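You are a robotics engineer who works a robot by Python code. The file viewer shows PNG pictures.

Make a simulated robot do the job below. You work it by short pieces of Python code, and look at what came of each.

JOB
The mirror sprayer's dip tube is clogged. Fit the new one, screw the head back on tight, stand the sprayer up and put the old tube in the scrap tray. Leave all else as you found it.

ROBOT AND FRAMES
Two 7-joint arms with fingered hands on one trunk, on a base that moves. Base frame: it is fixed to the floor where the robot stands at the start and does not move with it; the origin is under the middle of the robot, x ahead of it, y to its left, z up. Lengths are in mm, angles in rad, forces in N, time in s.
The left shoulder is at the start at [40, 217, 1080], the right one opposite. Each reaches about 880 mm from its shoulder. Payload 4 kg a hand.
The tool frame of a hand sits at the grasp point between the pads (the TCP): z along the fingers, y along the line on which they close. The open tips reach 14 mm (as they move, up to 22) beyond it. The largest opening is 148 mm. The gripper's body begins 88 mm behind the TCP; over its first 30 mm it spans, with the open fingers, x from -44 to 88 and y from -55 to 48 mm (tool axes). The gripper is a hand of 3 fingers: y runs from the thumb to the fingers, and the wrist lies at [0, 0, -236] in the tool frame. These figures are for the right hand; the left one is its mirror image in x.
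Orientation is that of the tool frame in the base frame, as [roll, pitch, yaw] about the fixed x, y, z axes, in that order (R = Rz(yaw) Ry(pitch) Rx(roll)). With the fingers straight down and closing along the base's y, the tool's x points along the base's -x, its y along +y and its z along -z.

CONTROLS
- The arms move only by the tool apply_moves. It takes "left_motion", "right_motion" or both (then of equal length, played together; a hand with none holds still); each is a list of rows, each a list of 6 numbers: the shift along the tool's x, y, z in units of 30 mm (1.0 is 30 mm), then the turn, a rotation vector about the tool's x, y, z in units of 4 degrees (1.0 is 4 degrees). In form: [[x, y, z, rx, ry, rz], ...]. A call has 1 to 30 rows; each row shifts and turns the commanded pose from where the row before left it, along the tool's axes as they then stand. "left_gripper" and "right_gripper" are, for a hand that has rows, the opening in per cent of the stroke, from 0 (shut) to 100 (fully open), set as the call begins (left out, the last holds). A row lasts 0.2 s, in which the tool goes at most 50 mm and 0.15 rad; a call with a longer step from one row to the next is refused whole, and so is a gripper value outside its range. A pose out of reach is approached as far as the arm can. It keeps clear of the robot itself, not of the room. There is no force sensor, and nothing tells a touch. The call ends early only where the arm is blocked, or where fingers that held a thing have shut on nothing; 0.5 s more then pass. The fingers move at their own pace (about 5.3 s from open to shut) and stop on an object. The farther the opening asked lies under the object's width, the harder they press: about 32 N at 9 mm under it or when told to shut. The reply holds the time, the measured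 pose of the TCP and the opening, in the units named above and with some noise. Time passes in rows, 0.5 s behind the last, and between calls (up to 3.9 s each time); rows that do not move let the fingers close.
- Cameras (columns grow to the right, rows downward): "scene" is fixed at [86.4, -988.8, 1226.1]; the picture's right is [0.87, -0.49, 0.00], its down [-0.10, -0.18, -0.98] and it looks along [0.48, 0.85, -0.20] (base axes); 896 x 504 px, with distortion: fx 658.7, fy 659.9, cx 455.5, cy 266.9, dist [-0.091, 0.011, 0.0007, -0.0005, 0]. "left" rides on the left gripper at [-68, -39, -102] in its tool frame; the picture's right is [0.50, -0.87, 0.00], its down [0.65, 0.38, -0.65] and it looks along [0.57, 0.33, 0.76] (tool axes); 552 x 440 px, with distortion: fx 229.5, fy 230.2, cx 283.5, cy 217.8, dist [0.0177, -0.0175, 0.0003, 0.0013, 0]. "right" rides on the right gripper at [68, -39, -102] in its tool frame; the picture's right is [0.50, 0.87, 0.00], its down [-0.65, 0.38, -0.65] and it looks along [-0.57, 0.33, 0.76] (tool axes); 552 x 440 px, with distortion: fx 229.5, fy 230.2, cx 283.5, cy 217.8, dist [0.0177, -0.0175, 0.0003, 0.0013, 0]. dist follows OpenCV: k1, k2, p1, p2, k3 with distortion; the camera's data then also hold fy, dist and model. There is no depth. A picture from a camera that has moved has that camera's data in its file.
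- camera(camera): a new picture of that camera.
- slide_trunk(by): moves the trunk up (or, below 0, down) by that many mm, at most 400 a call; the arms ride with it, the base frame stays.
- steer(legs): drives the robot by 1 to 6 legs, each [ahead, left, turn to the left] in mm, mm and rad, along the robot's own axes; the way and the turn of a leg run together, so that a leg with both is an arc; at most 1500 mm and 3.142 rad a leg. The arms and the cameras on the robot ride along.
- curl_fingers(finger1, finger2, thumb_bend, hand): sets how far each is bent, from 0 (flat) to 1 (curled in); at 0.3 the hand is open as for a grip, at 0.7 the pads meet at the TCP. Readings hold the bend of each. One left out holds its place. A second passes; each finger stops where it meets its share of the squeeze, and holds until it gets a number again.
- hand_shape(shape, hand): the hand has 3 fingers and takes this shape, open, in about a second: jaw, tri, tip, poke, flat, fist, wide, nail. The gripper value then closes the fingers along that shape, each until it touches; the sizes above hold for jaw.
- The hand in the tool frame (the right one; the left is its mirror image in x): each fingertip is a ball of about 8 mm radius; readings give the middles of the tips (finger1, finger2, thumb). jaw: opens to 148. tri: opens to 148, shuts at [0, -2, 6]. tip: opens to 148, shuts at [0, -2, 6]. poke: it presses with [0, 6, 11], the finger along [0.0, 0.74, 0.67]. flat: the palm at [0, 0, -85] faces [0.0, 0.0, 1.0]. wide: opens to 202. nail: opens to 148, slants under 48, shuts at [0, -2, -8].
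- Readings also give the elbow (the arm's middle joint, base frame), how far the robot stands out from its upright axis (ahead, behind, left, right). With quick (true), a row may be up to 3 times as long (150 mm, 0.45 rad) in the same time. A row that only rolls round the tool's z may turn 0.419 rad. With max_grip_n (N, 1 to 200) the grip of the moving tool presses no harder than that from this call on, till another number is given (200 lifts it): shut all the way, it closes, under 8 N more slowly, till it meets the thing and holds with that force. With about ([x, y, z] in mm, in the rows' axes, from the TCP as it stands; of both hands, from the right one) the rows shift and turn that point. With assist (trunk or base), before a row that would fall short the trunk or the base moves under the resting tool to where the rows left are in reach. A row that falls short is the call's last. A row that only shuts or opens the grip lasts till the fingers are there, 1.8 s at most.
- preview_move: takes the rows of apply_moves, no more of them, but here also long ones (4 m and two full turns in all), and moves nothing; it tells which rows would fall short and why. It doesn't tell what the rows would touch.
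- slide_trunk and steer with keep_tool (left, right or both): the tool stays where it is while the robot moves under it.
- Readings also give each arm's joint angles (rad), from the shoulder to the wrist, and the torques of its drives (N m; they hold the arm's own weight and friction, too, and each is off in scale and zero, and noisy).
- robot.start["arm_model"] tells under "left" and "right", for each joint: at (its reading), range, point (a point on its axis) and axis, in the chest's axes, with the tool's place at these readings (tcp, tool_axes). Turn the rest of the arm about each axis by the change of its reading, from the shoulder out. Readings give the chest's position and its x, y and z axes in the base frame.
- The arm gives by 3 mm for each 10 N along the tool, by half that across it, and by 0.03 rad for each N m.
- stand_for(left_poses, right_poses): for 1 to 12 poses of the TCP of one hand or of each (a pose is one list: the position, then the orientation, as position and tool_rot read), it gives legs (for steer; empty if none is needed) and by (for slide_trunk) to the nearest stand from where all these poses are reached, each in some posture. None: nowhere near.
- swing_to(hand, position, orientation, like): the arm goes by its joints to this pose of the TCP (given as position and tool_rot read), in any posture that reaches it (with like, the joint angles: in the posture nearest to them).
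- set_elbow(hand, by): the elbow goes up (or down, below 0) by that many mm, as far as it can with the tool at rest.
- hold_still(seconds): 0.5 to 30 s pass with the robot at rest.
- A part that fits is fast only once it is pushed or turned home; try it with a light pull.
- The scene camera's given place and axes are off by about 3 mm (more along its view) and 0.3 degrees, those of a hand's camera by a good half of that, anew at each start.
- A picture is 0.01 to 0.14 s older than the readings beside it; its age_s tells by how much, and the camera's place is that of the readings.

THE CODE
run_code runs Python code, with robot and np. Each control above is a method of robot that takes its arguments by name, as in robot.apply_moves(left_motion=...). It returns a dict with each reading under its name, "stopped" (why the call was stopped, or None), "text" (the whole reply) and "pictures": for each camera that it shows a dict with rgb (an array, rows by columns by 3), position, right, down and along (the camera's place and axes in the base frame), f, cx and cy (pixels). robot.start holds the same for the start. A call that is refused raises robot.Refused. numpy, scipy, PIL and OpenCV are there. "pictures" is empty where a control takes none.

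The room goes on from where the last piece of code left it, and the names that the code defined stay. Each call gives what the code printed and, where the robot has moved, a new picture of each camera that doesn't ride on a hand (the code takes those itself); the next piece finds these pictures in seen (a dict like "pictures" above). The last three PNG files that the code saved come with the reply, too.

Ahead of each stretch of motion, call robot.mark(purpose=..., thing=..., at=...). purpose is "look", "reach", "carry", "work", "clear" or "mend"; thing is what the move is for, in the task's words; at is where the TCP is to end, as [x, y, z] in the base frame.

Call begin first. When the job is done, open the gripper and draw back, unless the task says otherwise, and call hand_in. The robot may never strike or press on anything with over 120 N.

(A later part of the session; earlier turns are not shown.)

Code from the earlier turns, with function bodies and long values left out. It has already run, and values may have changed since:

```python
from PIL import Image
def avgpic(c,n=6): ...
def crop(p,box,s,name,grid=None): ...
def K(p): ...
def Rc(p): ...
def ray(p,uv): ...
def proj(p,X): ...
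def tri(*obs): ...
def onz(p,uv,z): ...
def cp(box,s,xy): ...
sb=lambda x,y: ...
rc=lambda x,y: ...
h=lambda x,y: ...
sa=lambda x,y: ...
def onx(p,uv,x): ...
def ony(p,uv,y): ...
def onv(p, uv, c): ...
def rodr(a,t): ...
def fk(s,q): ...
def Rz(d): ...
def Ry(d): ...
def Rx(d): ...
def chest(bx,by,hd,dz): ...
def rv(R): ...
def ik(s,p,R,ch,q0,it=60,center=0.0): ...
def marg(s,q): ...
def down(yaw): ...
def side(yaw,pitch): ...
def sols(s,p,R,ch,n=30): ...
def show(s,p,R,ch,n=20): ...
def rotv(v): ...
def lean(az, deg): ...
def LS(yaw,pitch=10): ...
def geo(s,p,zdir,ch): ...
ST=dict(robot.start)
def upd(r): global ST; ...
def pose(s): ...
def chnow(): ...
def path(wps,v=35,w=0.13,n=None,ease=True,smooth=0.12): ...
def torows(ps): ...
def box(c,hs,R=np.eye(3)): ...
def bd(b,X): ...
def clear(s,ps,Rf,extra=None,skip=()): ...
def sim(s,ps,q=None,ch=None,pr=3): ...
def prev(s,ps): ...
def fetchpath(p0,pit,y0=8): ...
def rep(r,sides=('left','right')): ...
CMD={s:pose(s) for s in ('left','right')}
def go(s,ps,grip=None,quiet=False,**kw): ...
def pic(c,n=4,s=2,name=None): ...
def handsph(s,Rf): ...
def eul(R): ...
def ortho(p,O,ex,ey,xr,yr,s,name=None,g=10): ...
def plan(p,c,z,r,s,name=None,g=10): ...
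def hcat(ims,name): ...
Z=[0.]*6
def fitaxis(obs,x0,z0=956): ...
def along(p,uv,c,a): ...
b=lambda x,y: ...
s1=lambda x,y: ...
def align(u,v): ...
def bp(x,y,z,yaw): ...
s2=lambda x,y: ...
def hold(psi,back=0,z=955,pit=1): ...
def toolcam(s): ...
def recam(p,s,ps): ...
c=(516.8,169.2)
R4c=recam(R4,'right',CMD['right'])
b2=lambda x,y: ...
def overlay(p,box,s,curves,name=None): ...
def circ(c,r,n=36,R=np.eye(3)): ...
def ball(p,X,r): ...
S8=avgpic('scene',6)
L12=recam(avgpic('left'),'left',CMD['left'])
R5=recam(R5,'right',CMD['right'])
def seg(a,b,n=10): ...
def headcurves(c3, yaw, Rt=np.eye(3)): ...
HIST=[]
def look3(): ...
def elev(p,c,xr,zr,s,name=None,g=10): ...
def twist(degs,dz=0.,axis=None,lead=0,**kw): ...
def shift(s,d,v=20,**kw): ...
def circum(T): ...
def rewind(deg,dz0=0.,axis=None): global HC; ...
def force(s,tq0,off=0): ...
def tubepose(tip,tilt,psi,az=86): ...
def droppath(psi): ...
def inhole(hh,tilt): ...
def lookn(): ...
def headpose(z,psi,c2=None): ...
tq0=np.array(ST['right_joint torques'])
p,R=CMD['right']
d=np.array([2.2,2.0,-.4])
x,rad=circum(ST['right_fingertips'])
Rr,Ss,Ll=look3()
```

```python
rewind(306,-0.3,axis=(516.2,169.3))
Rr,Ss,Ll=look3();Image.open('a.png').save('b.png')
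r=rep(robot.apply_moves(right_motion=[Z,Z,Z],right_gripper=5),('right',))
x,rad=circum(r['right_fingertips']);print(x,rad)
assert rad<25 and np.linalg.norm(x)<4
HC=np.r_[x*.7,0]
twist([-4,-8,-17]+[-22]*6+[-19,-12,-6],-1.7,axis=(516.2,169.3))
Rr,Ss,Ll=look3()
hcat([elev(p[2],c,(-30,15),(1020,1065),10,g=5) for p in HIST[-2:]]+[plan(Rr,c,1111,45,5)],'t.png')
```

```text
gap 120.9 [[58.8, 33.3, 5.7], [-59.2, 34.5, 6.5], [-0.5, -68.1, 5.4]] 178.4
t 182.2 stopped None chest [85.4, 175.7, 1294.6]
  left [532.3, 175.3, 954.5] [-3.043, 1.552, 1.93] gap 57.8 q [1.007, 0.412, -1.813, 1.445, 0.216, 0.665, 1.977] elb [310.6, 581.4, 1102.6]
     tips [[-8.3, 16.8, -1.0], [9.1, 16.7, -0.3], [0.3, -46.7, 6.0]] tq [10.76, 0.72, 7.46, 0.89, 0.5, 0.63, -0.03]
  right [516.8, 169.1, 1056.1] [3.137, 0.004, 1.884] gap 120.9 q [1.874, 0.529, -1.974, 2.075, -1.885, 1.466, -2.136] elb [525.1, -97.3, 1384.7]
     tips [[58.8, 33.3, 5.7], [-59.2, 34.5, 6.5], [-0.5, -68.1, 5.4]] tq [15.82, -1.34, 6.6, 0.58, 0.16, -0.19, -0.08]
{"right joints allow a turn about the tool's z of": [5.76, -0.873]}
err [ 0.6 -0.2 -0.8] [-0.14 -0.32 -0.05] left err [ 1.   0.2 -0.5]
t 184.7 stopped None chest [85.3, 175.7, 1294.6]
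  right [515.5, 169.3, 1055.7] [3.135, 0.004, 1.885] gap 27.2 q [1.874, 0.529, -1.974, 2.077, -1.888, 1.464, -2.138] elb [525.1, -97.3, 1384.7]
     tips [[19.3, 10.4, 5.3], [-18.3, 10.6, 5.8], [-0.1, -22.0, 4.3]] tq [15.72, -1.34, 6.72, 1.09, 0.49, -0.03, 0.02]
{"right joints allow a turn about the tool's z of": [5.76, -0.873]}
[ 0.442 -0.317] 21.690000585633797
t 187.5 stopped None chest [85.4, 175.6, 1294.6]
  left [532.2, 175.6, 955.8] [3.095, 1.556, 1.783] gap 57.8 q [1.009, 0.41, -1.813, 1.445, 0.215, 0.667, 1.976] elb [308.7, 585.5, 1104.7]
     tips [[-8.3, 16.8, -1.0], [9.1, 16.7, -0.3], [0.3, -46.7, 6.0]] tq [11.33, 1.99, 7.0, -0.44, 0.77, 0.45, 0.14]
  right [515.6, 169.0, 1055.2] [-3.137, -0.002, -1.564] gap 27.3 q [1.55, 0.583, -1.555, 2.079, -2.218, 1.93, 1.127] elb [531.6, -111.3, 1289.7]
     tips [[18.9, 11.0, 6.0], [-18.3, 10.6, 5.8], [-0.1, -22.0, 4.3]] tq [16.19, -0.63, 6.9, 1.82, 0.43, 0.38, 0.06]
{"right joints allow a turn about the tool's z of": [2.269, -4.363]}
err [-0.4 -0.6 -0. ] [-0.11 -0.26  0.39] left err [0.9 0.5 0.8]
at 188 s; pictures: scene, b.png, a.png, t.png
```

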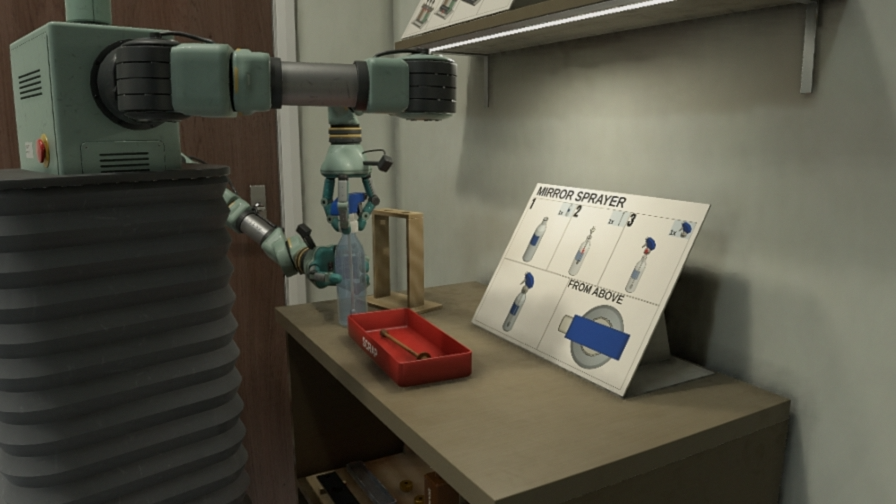

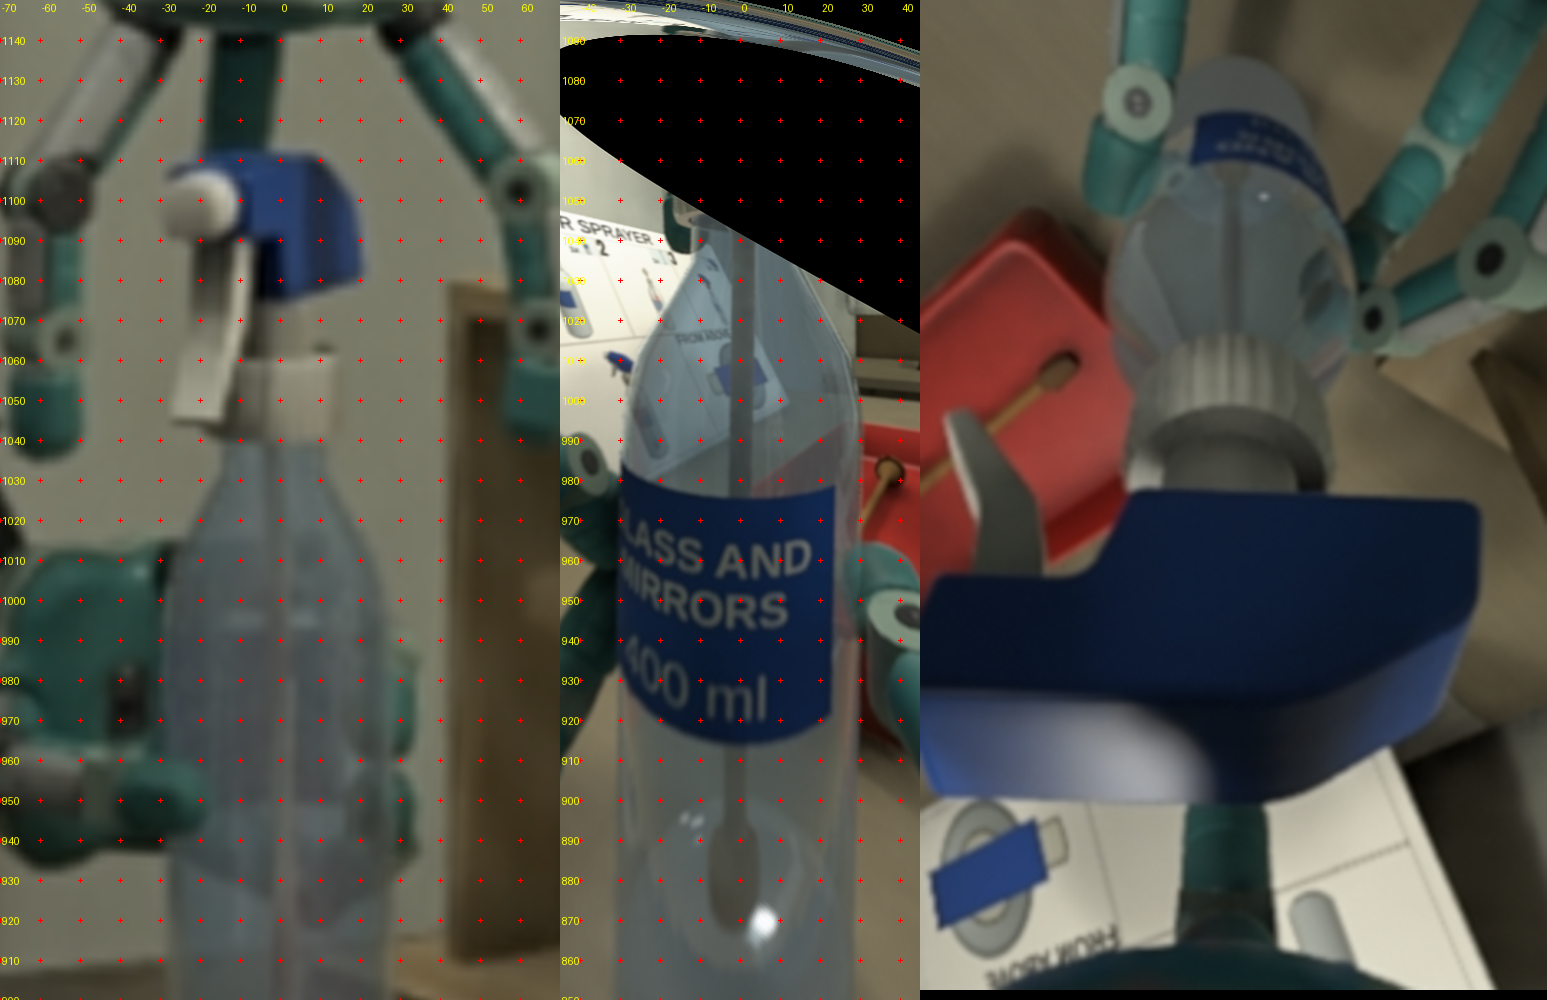

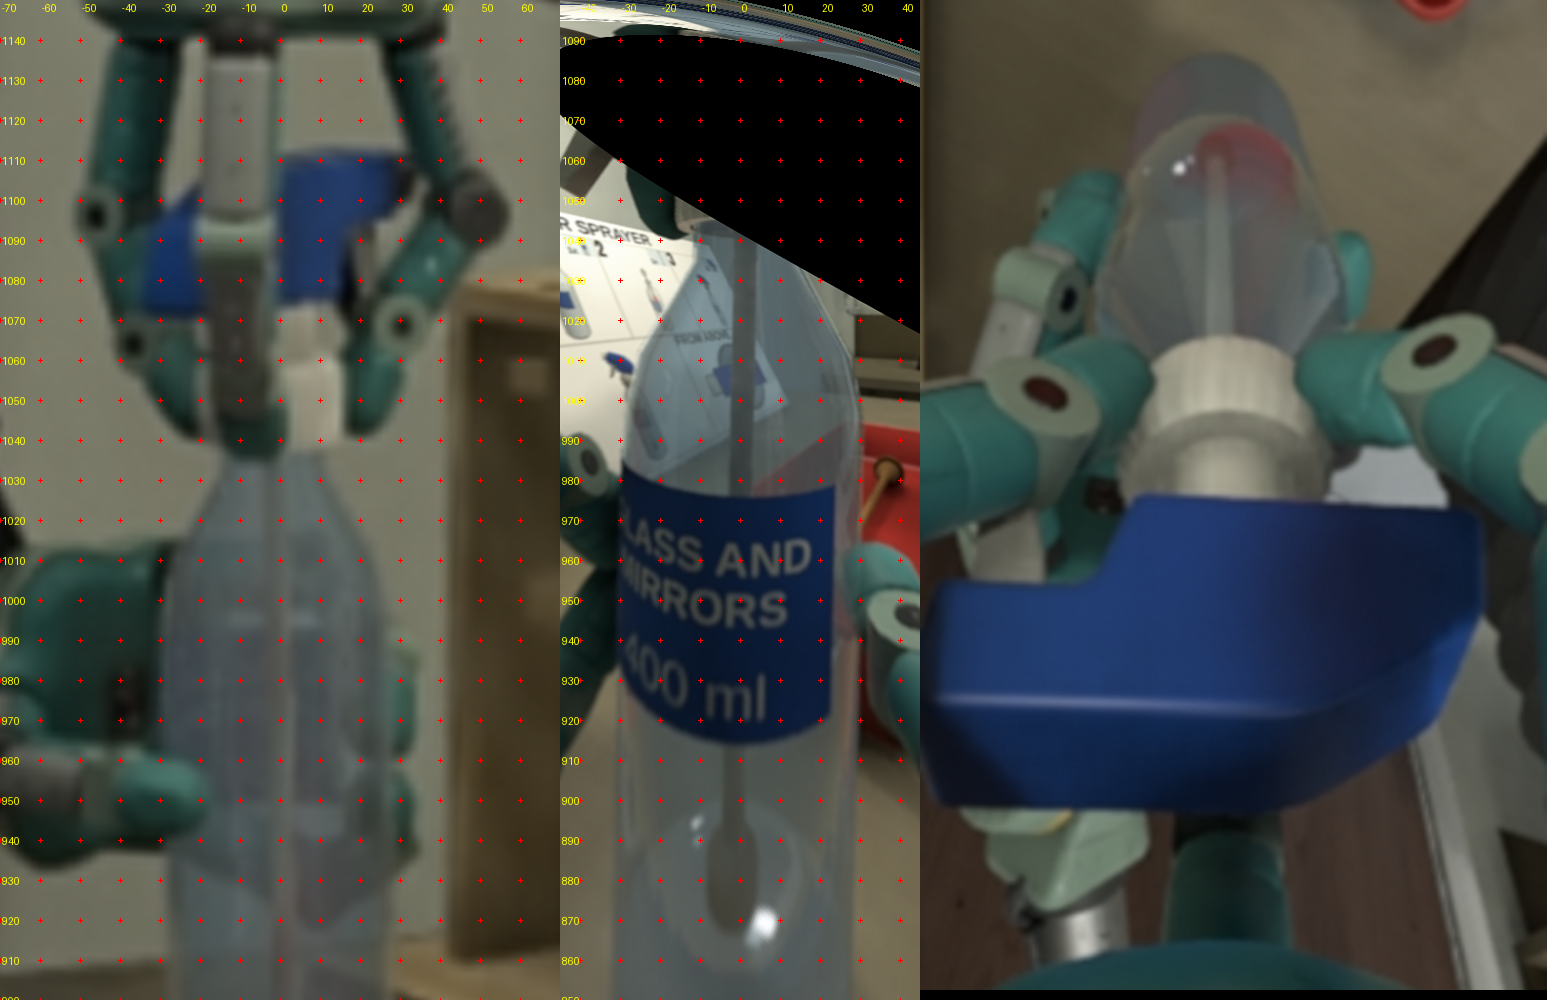

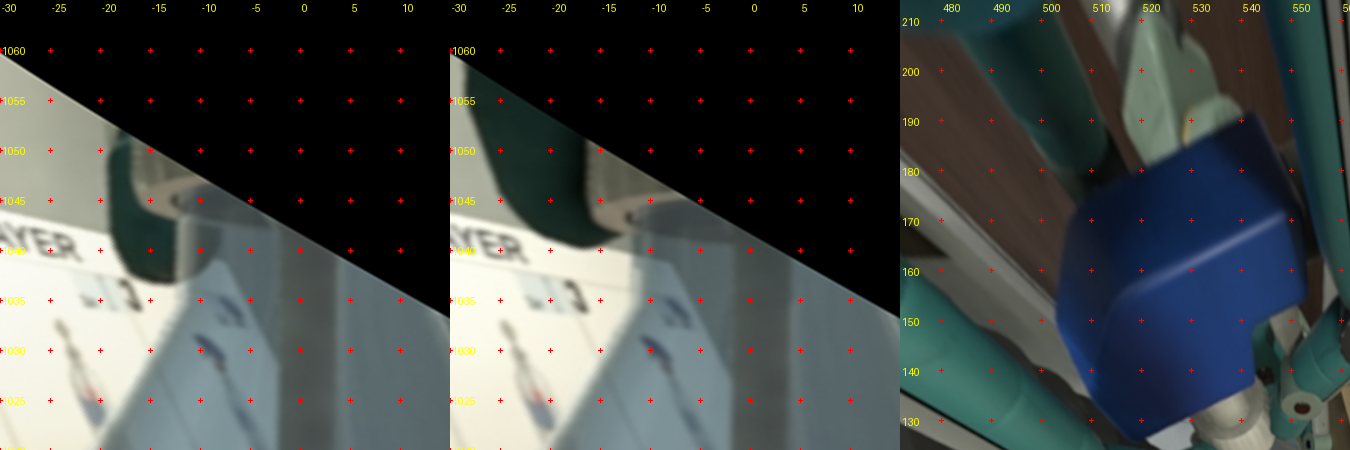

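```python
twist([-5,-8,-8,-7,-5,-3],-0.5)
Rr,Ss,Ll=look3()
hcat([elev(p[2],c,(-30,15),(1020,1065),10,g=5) for p in HIST[-2:]]+[plan(Rr,c,1111,45,5)],'t.png')
```

```text
t 189.3 stopped None chest [85.4, 175.6, 1294.6]
  left [532.0, 175.4, 955.6] [3.085, 1.553, 1.763] gap 57.7 q [1.016, 0.407, -1.822, 1.435, 0.206, 0.682, 1.981] elb [313.8, 583.2, 1107.0]
     tips [[-7.9, 18.2, 0.0], [9.5, 17.6, -0.1], [0.3, -46.7, 6.0]] tq [10.92, 1.57, 7.81, -0.66, 1.05, 0.62, 0.26]
  right [515.6, 168.9, 1054.3] [-3.141, 0.0, -2.186] gap 27.5 q [1.477, 0.576, -1.463, 2.07, -2.3, 2.039, 1.684] elb [529.6, -108.8, 1269.4]
     tips [[19.9, 10.1, 5.2], [-15.2, 14.4, 5.8], [0.4, -20.5, 4.1]] tq [15.85, 0.33, 6.14, 1.43, 0.48, 0.71, 0.38]
{"right joints allow a turn about the tool's z of": [1.745, -4.887]}
err [-0.6 -0.8 -0.4] [-0.02 -0.03  0.75] left err [0.7 0.3 0.6]
at 189 s; pictures: scene, a.png, t.png
```

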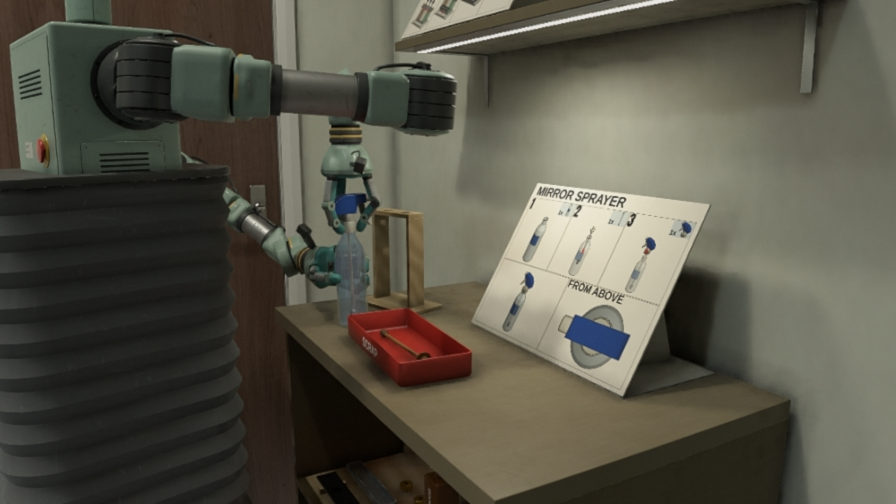

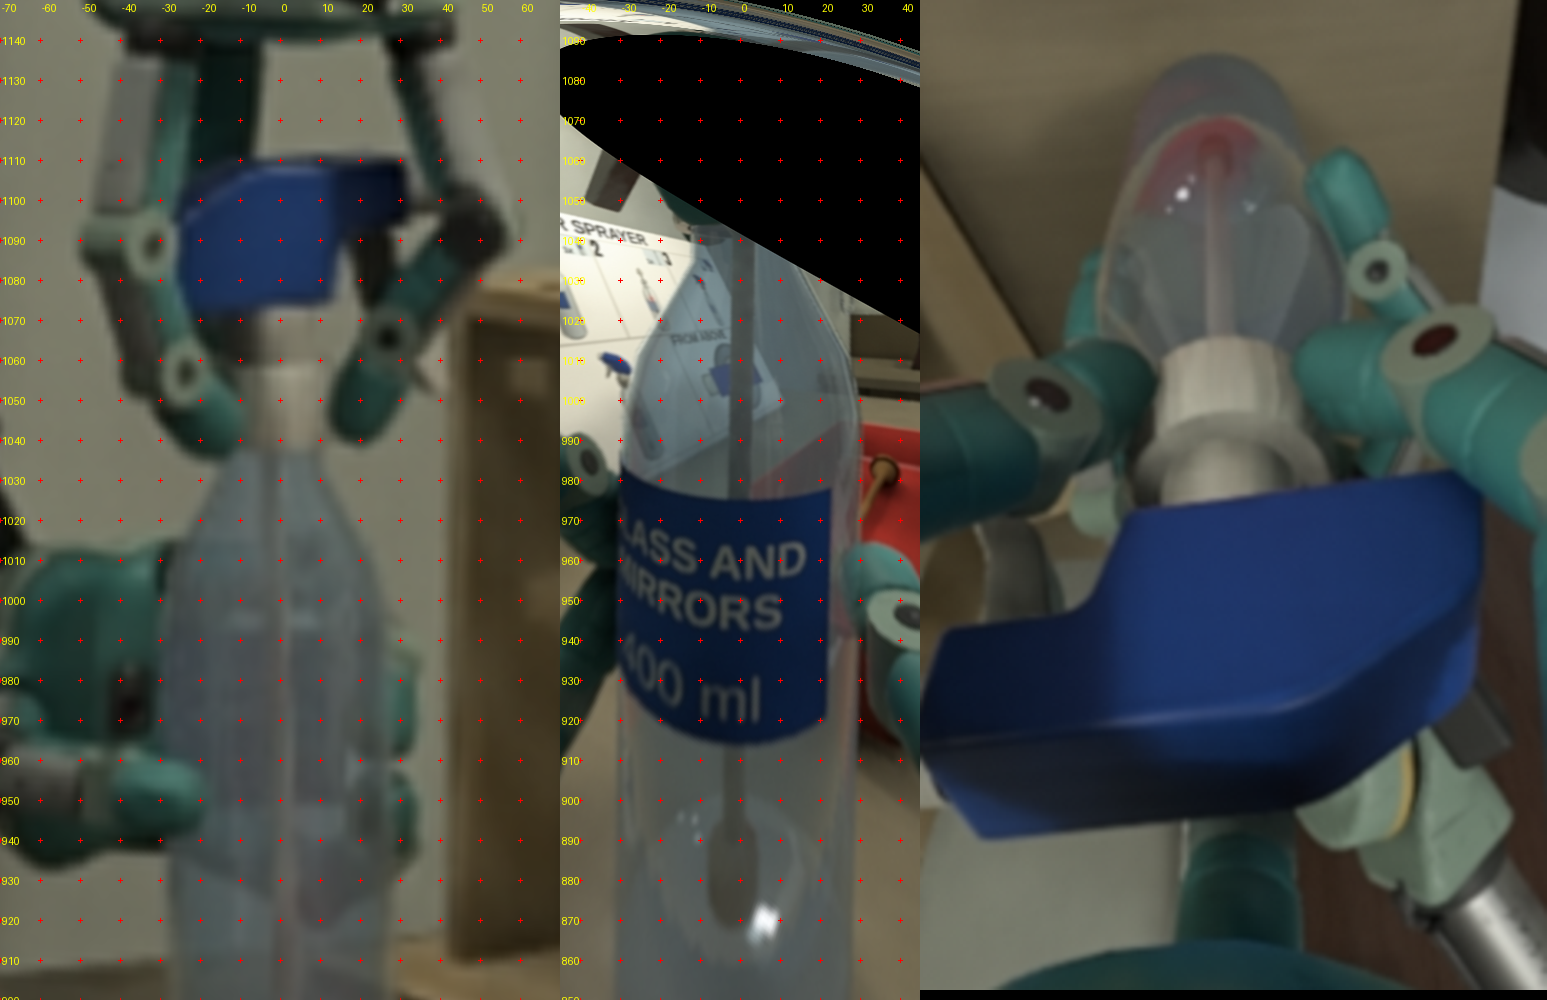

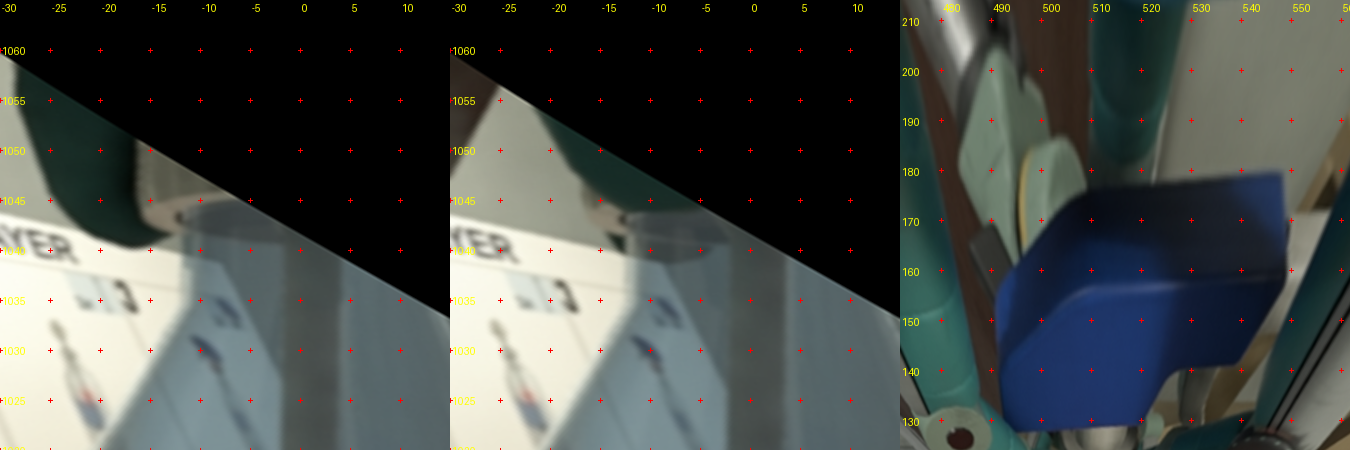

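```python
print(CMD)
print(HC)
look3()
```

```text
{'left': (array([531.267, 175.089, 955.035]), array([[-0.005,  0.966,  0.259],
       [ 0.017,  0.259, -0.966],
       [-1.   , -0.   , -0.017]])), 'right': (array([ 516.203,  169.681, 1054.7  ]), array([[-0.588, -0.809,  0.   ],
       [-0.809,  0.588,  0.   ],
       [ 0.   ,  0.   , -1.   ]]))}
[ 0.31  -0.222  0.   ]
at 189 s; pictures: t.png, a.png
```

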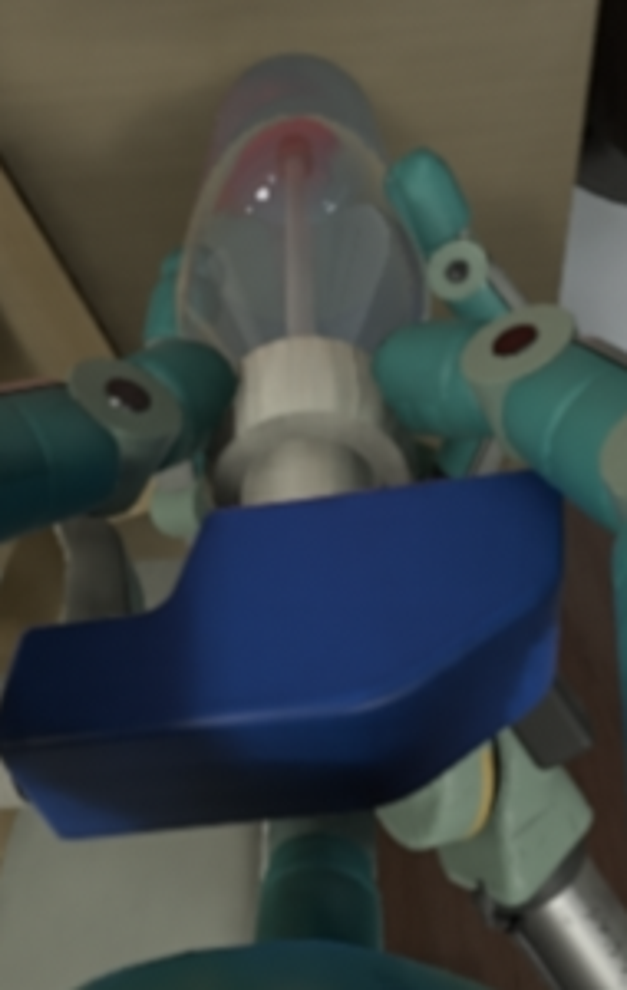

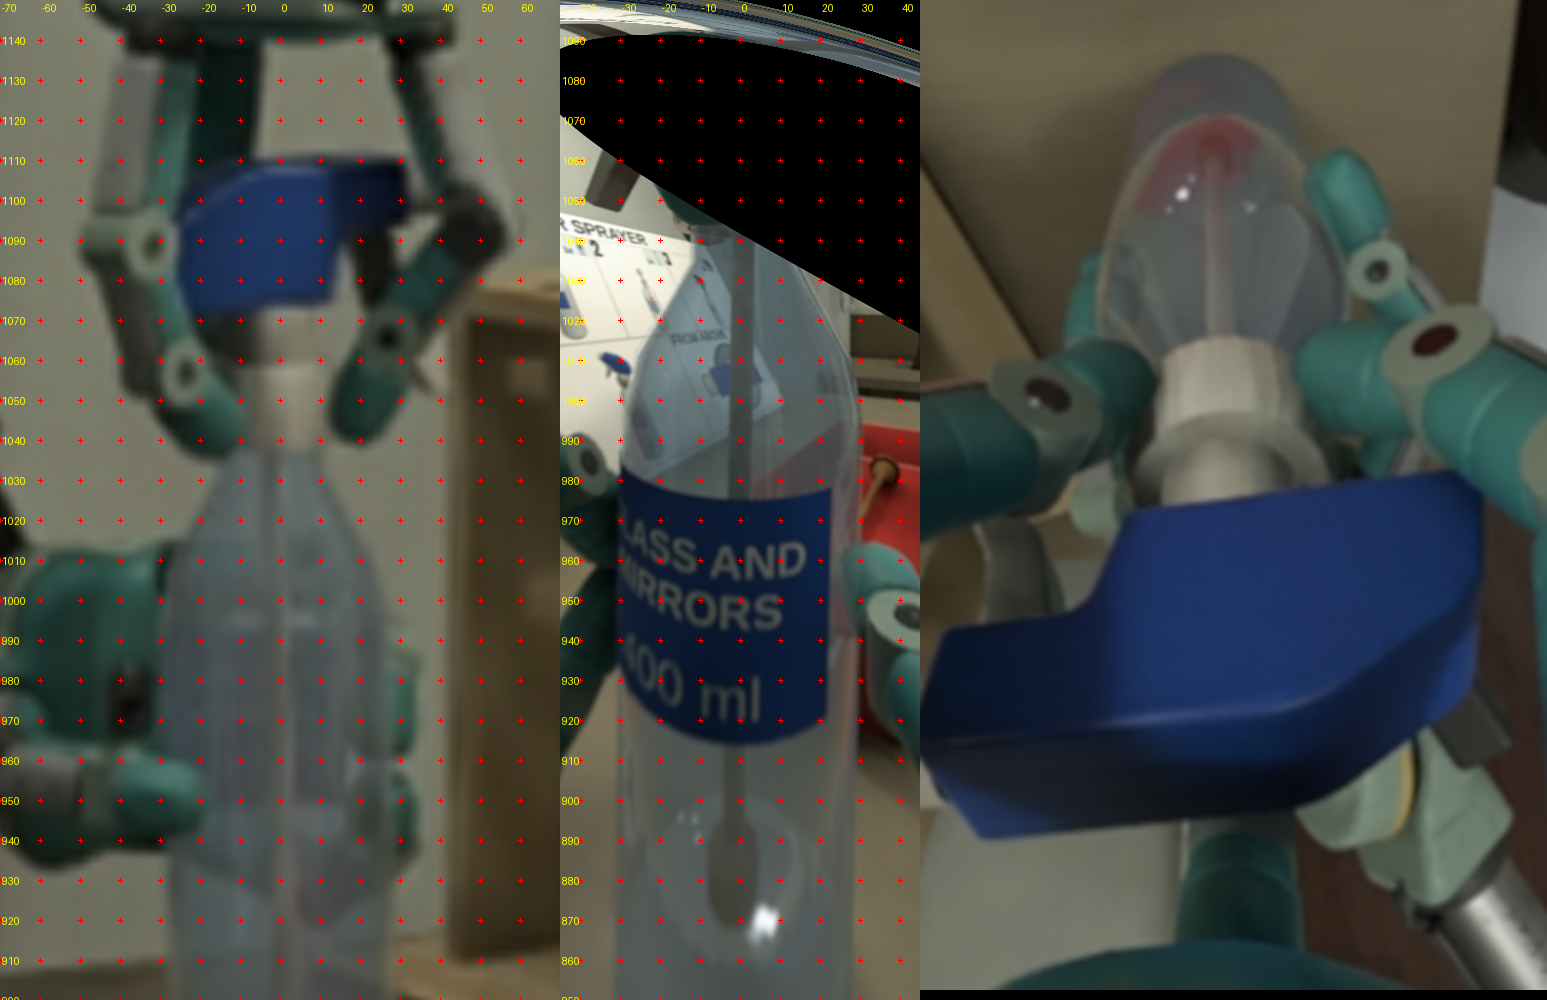

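```python
robot.mark(purpose="work",thing="sprayer head (screw tight)",at=[516,170,1055])
prevH=HIST[-1]
twist([-4,-4,-3],-0.1)
look3()
hcat([elev(prevH[2],c,(-45,45),(900,1050),5),elev(HIST[-1][2],c,(-45,45),(900,1050),5),elev(prevH[1],c,(-50,50),(980,1130),5),elev(HIST[-1][1],c,(-50,50),(980,1130),5)],'b.png')
```

```text
t 190.4 stopped None chest [85.4, 175.7, 1294.6]
  left [531.5, 175.0, 955.5] [-3.099, 1.554, 1.852] gap 57.2 q [1.019, 0.403, -1.829, 1.429, 0.201, 0.695, 1.984] elb [315.1, 581.9, 1110.1]
     tips [[-8.0, 18.8, -0.7], [9.5, 17.6, -0.1], [-0.3, -46.4, 4.9]] tq [11.82, 1.69, 7.99, -0.65, 1.33, 0.47, 0.09]
  right [515.7, 169.2, 1054.2] [3.139, 0.002, -2.365] gap 27.8 q [1.454, 0.576, -1.433, 2.072, -2.328, 2.072, 1.841] elb [529.6, -108.3, 1260.7]
     tips [[19.9, 10.1, 5.2], [-16.9, 14.3, 5.7], [0.4, -20.5, 4.1]] tq [14.68, 1.45, 6.51, 1.3, 0.55, 0.89, 0.62]
{"right joints allow a turn about the tool's z of": [1.571, -5.061]}
err [-0.6 -0.5 -0.4] [0.19 0.02 1.5 ] left err [ 0.2 -0.1  0.5]
at 190 s; pictures: scene, t.png, a.png, b.png
```

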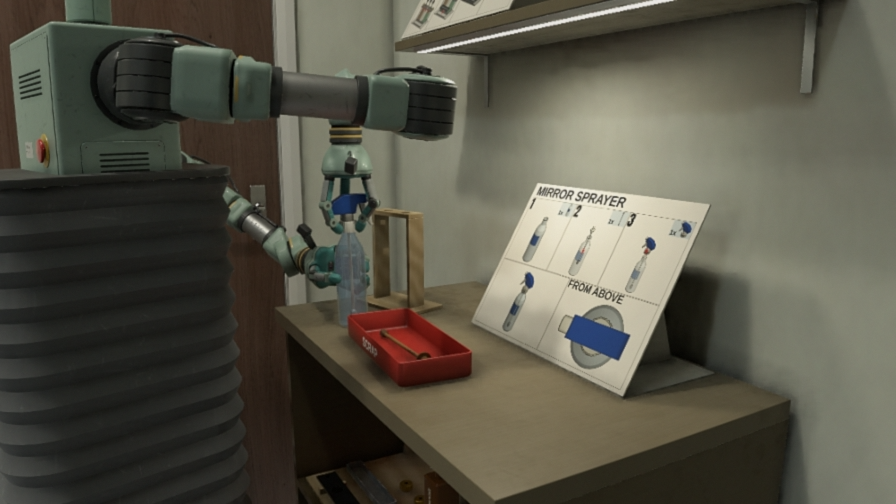

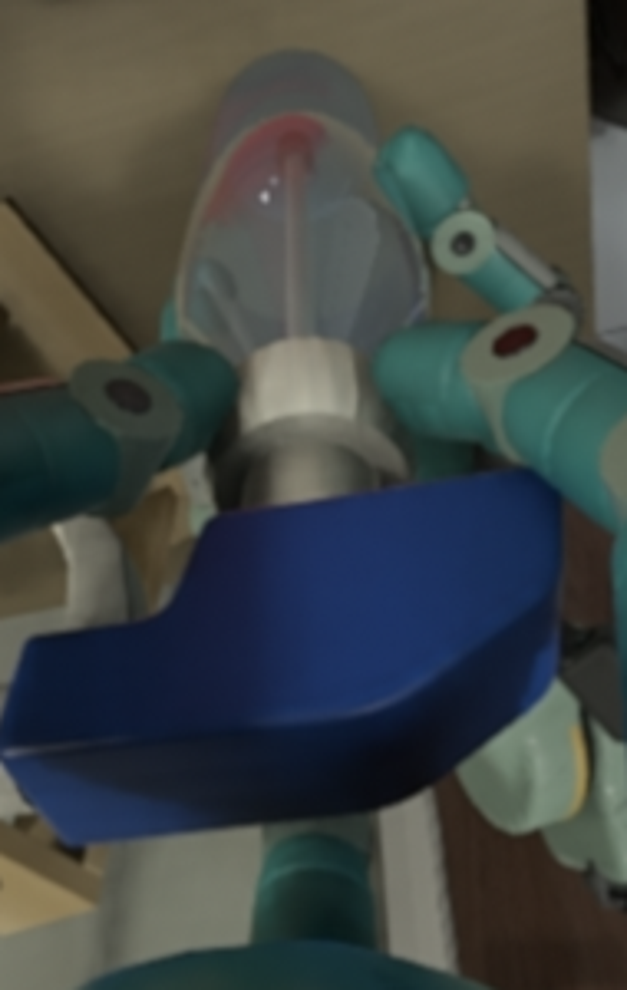

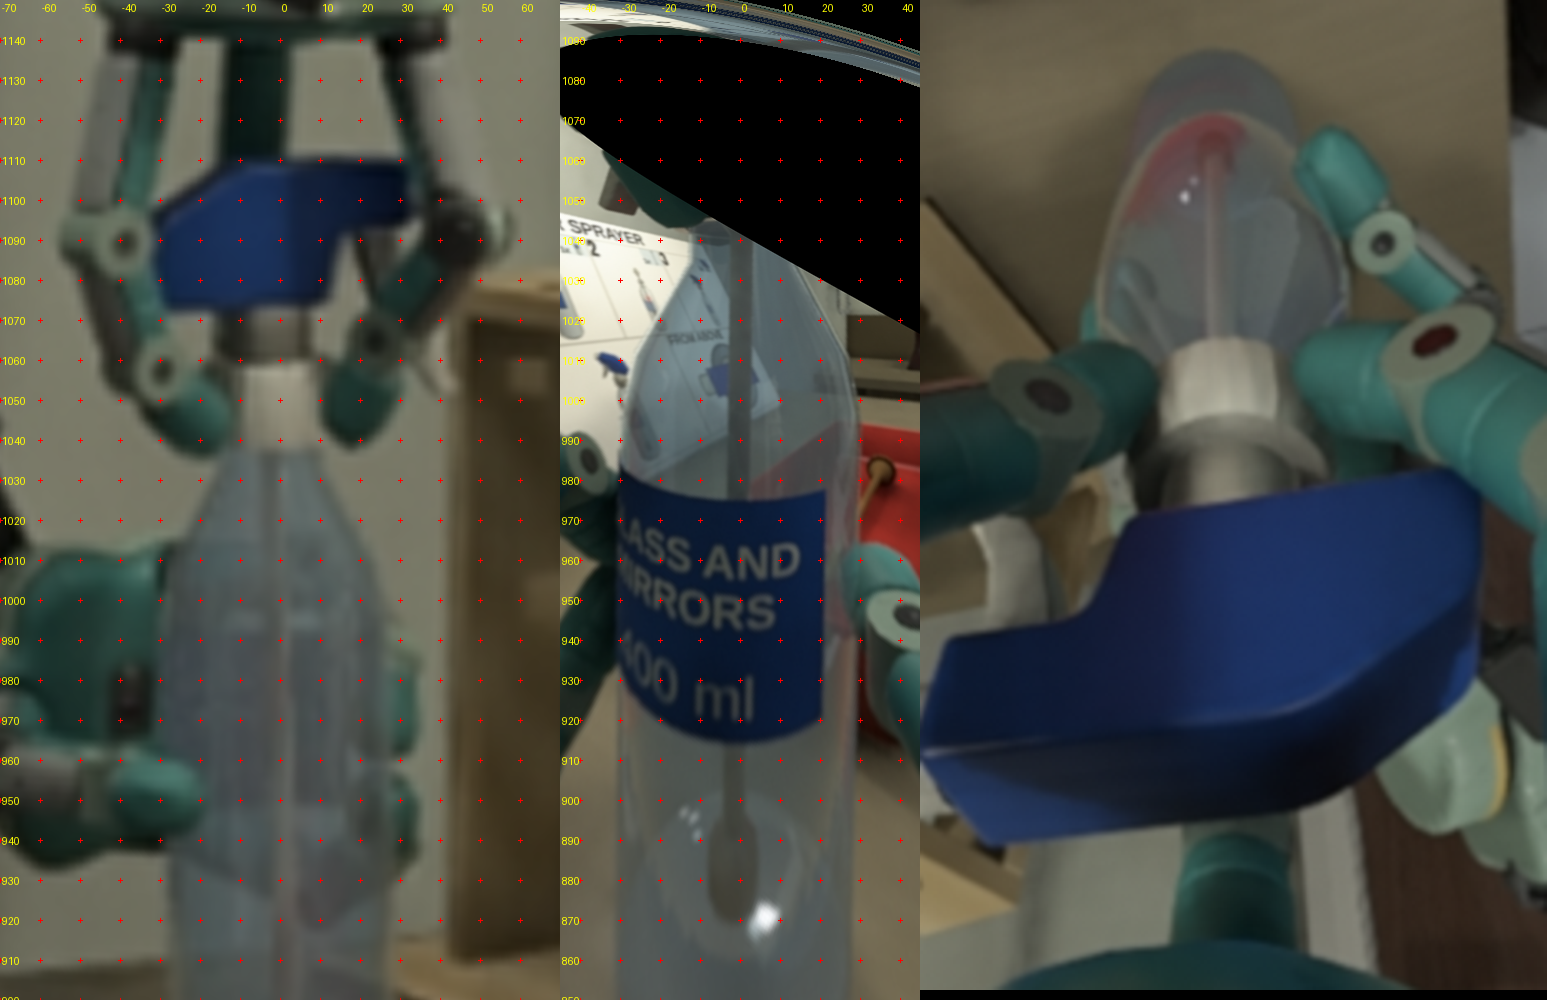

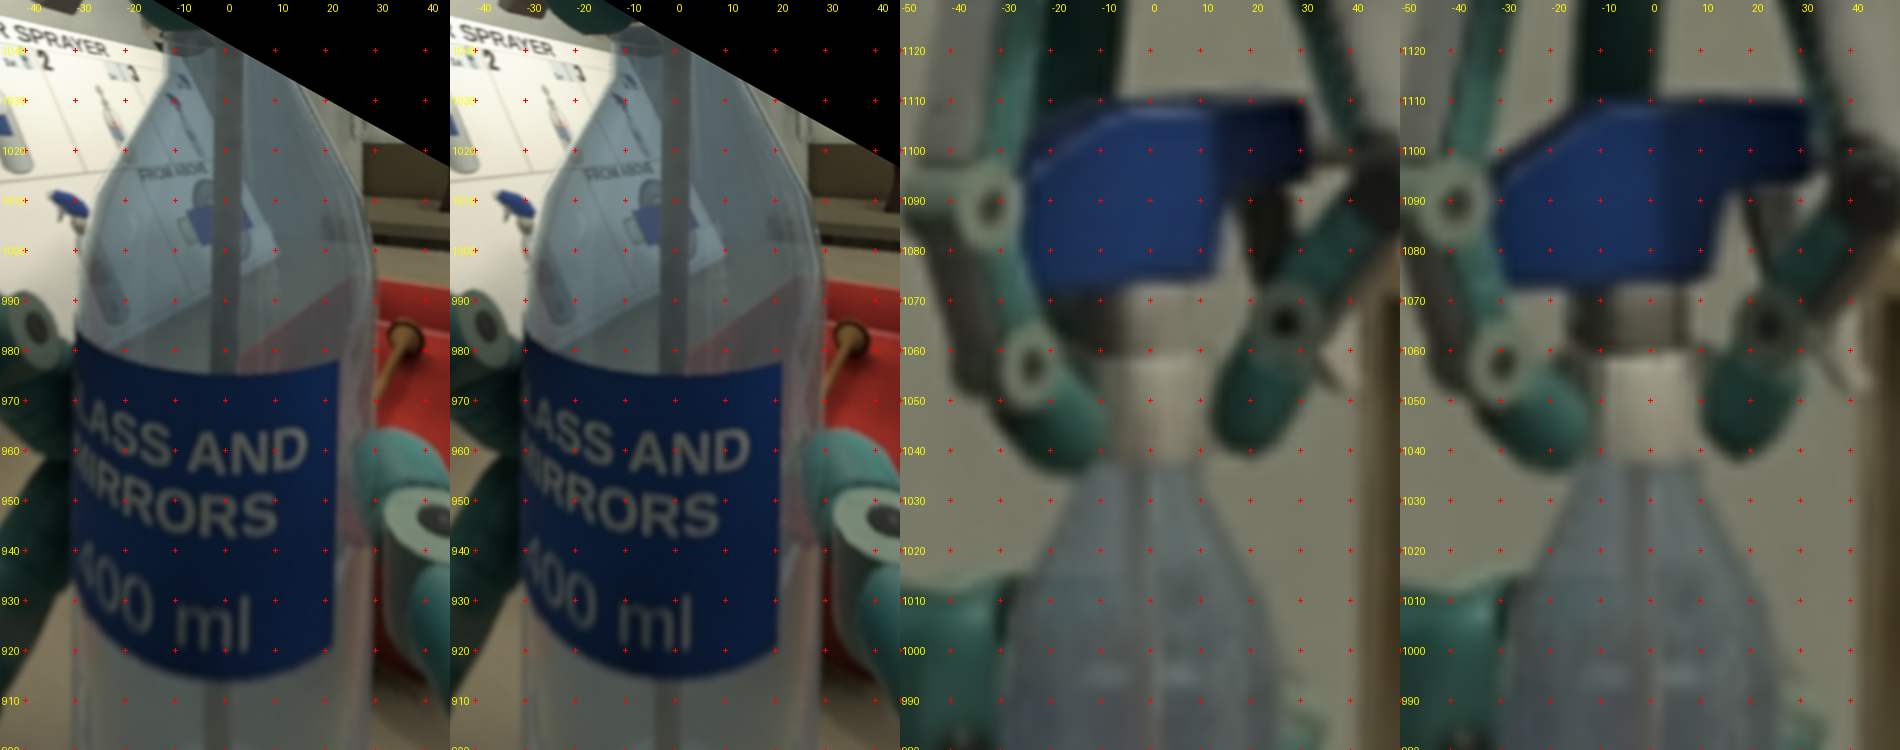

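```python
names=[k for k,v in globals().items() if isinstance(v,dict) and 'rgb' in v]
for k in names:
    v=globals()[k];print(k,v['rgb'].shape,np.round(v['position'],0))
print(len(HIST))
Ss=avgpic('scene',8)
crop(Ss,(465,175,720,400),5,'a.png')
```

```text
S0 (504, 896, 3) [  86. -989. 1226.]
R0 (440, 552, 3) [ 312.  -94. 1250.]
L0 (440, 552, 3) [ 580.  293. 1181.]
R1 (440, 552, 3) [ 318. -221. 1263.]
L1 (440, 552, 3) [ 404.  151. 1101.]
L2 (440, 552, 3) [ 603.   12. 1023.]
L3 (440, 552, 3) [728.  41. 958.]
L4 (440, 552, 3) [727.  40. 959.]
S1 (504, 896, 3) [  86. -989. 1226.]
L5 (440, 552, 3) [ 608.   16. 1067.]
S2 (504, 896, 3) [  86. -989. 1226.]
L6 (440, 552, 3) [ 395.  211. 1026.]
S3 (504, 896, 3) [  86. -989. 1226.]
L7 (440, 552, 3) [ 396.  209. 1000.]
S4 (504, 896, 3) [  86. -989. 1226.]
L8 (440, 552, 3) [394. 211. 998.]
S5 (504, 896, 3) [  86. -989. 1226.]
L9 (440, 552, 3) [ 451.  320. 1031.]
R2 (440, 552, 3) [ 443.   43. 1263.]
La (440, 552, 3) [ 468.  264. 1023.]
L10 (440, 552, 3) [ 468.  264. 1023.]
S6 (504, 896, 3) [  86. -989. 1226.]
S7 (504, 896, 3) [  86. -989. 1226.]
R3 (440, 552, 3) [ 443.   43. 1262.]
R4 (440, 552, 3) [ 445.  132. 1219.]
L11 (440, 552, 3) [ 468.  262. 1025.]
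L10c (440, 552, 3) [ 468.  262. 1025.]
R4c (440, 552, 3) [ 447.  131. 1220.]
R5 (440, 552, 3) [ 445.  130. 1157.]
S8 (504, 896, 3) [  86. -989. 1226.]
L12 (440, 552, 3) [ 468.  262. 1025.]
R6 (440, 552, 3) [ 445.  130. 1157.]
S9 (504, 896, 3) [  86. -989. 1226.]
L13 (440, 552, 3) [ 468.  262. 1025.]
Rr (440, 552, 3) [ 508.   92. 1157.]
Ss (504, 896, 3) [  86. -989. 1226.]
Ll (440, 552, 3) [ 468.  262. 1025.]
HELDPIC (440, 552, 3) [ 670. -215.  975.]
PUTPIC (440, 552, 3) [ 670. -215.  978.]
LN1 (440, 552, 3) [ 468.  262. 1025.]
Ra (440, 552, 3) [ 582. -192.  978.]
PICKPIC (440, 552, 3) [ 582. -192.  978.]
32
at 190 s; pictures: a.png
```

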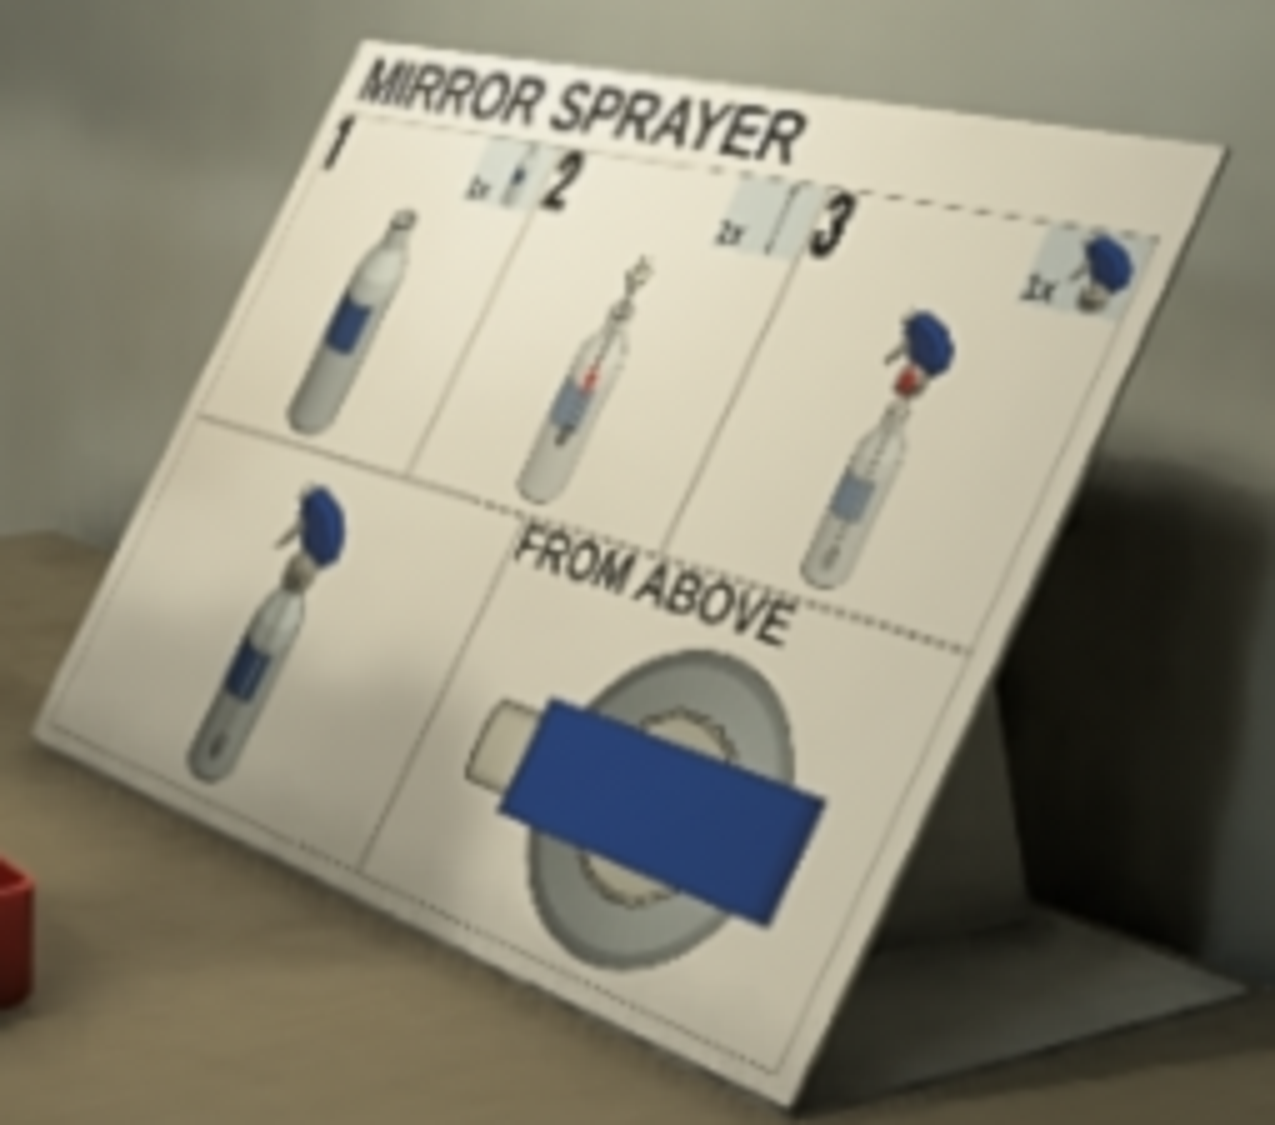

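```python
Rr,Ss,Ll=HIST[-1]
hcat([elev(L12,c,(-45,45),(900,1050),5),elev(Ll,c,(-45,45),(900,1050),5),elev(S8,c,(-50,50),(980,1130),5),elev(Ss,c,(-50,50),(980,1130),5)],'a.png')
hcat([plan(R4c,c,1110,60,7),plan(Rr,c,1110,60,7)],'b.png')
hcat([plan(R5,c,1073,60,7),plan(Rr,c,1073,60,7)],'c.png')
```

```text
at 190 s; pictures: a.png, b.png, c.png
```

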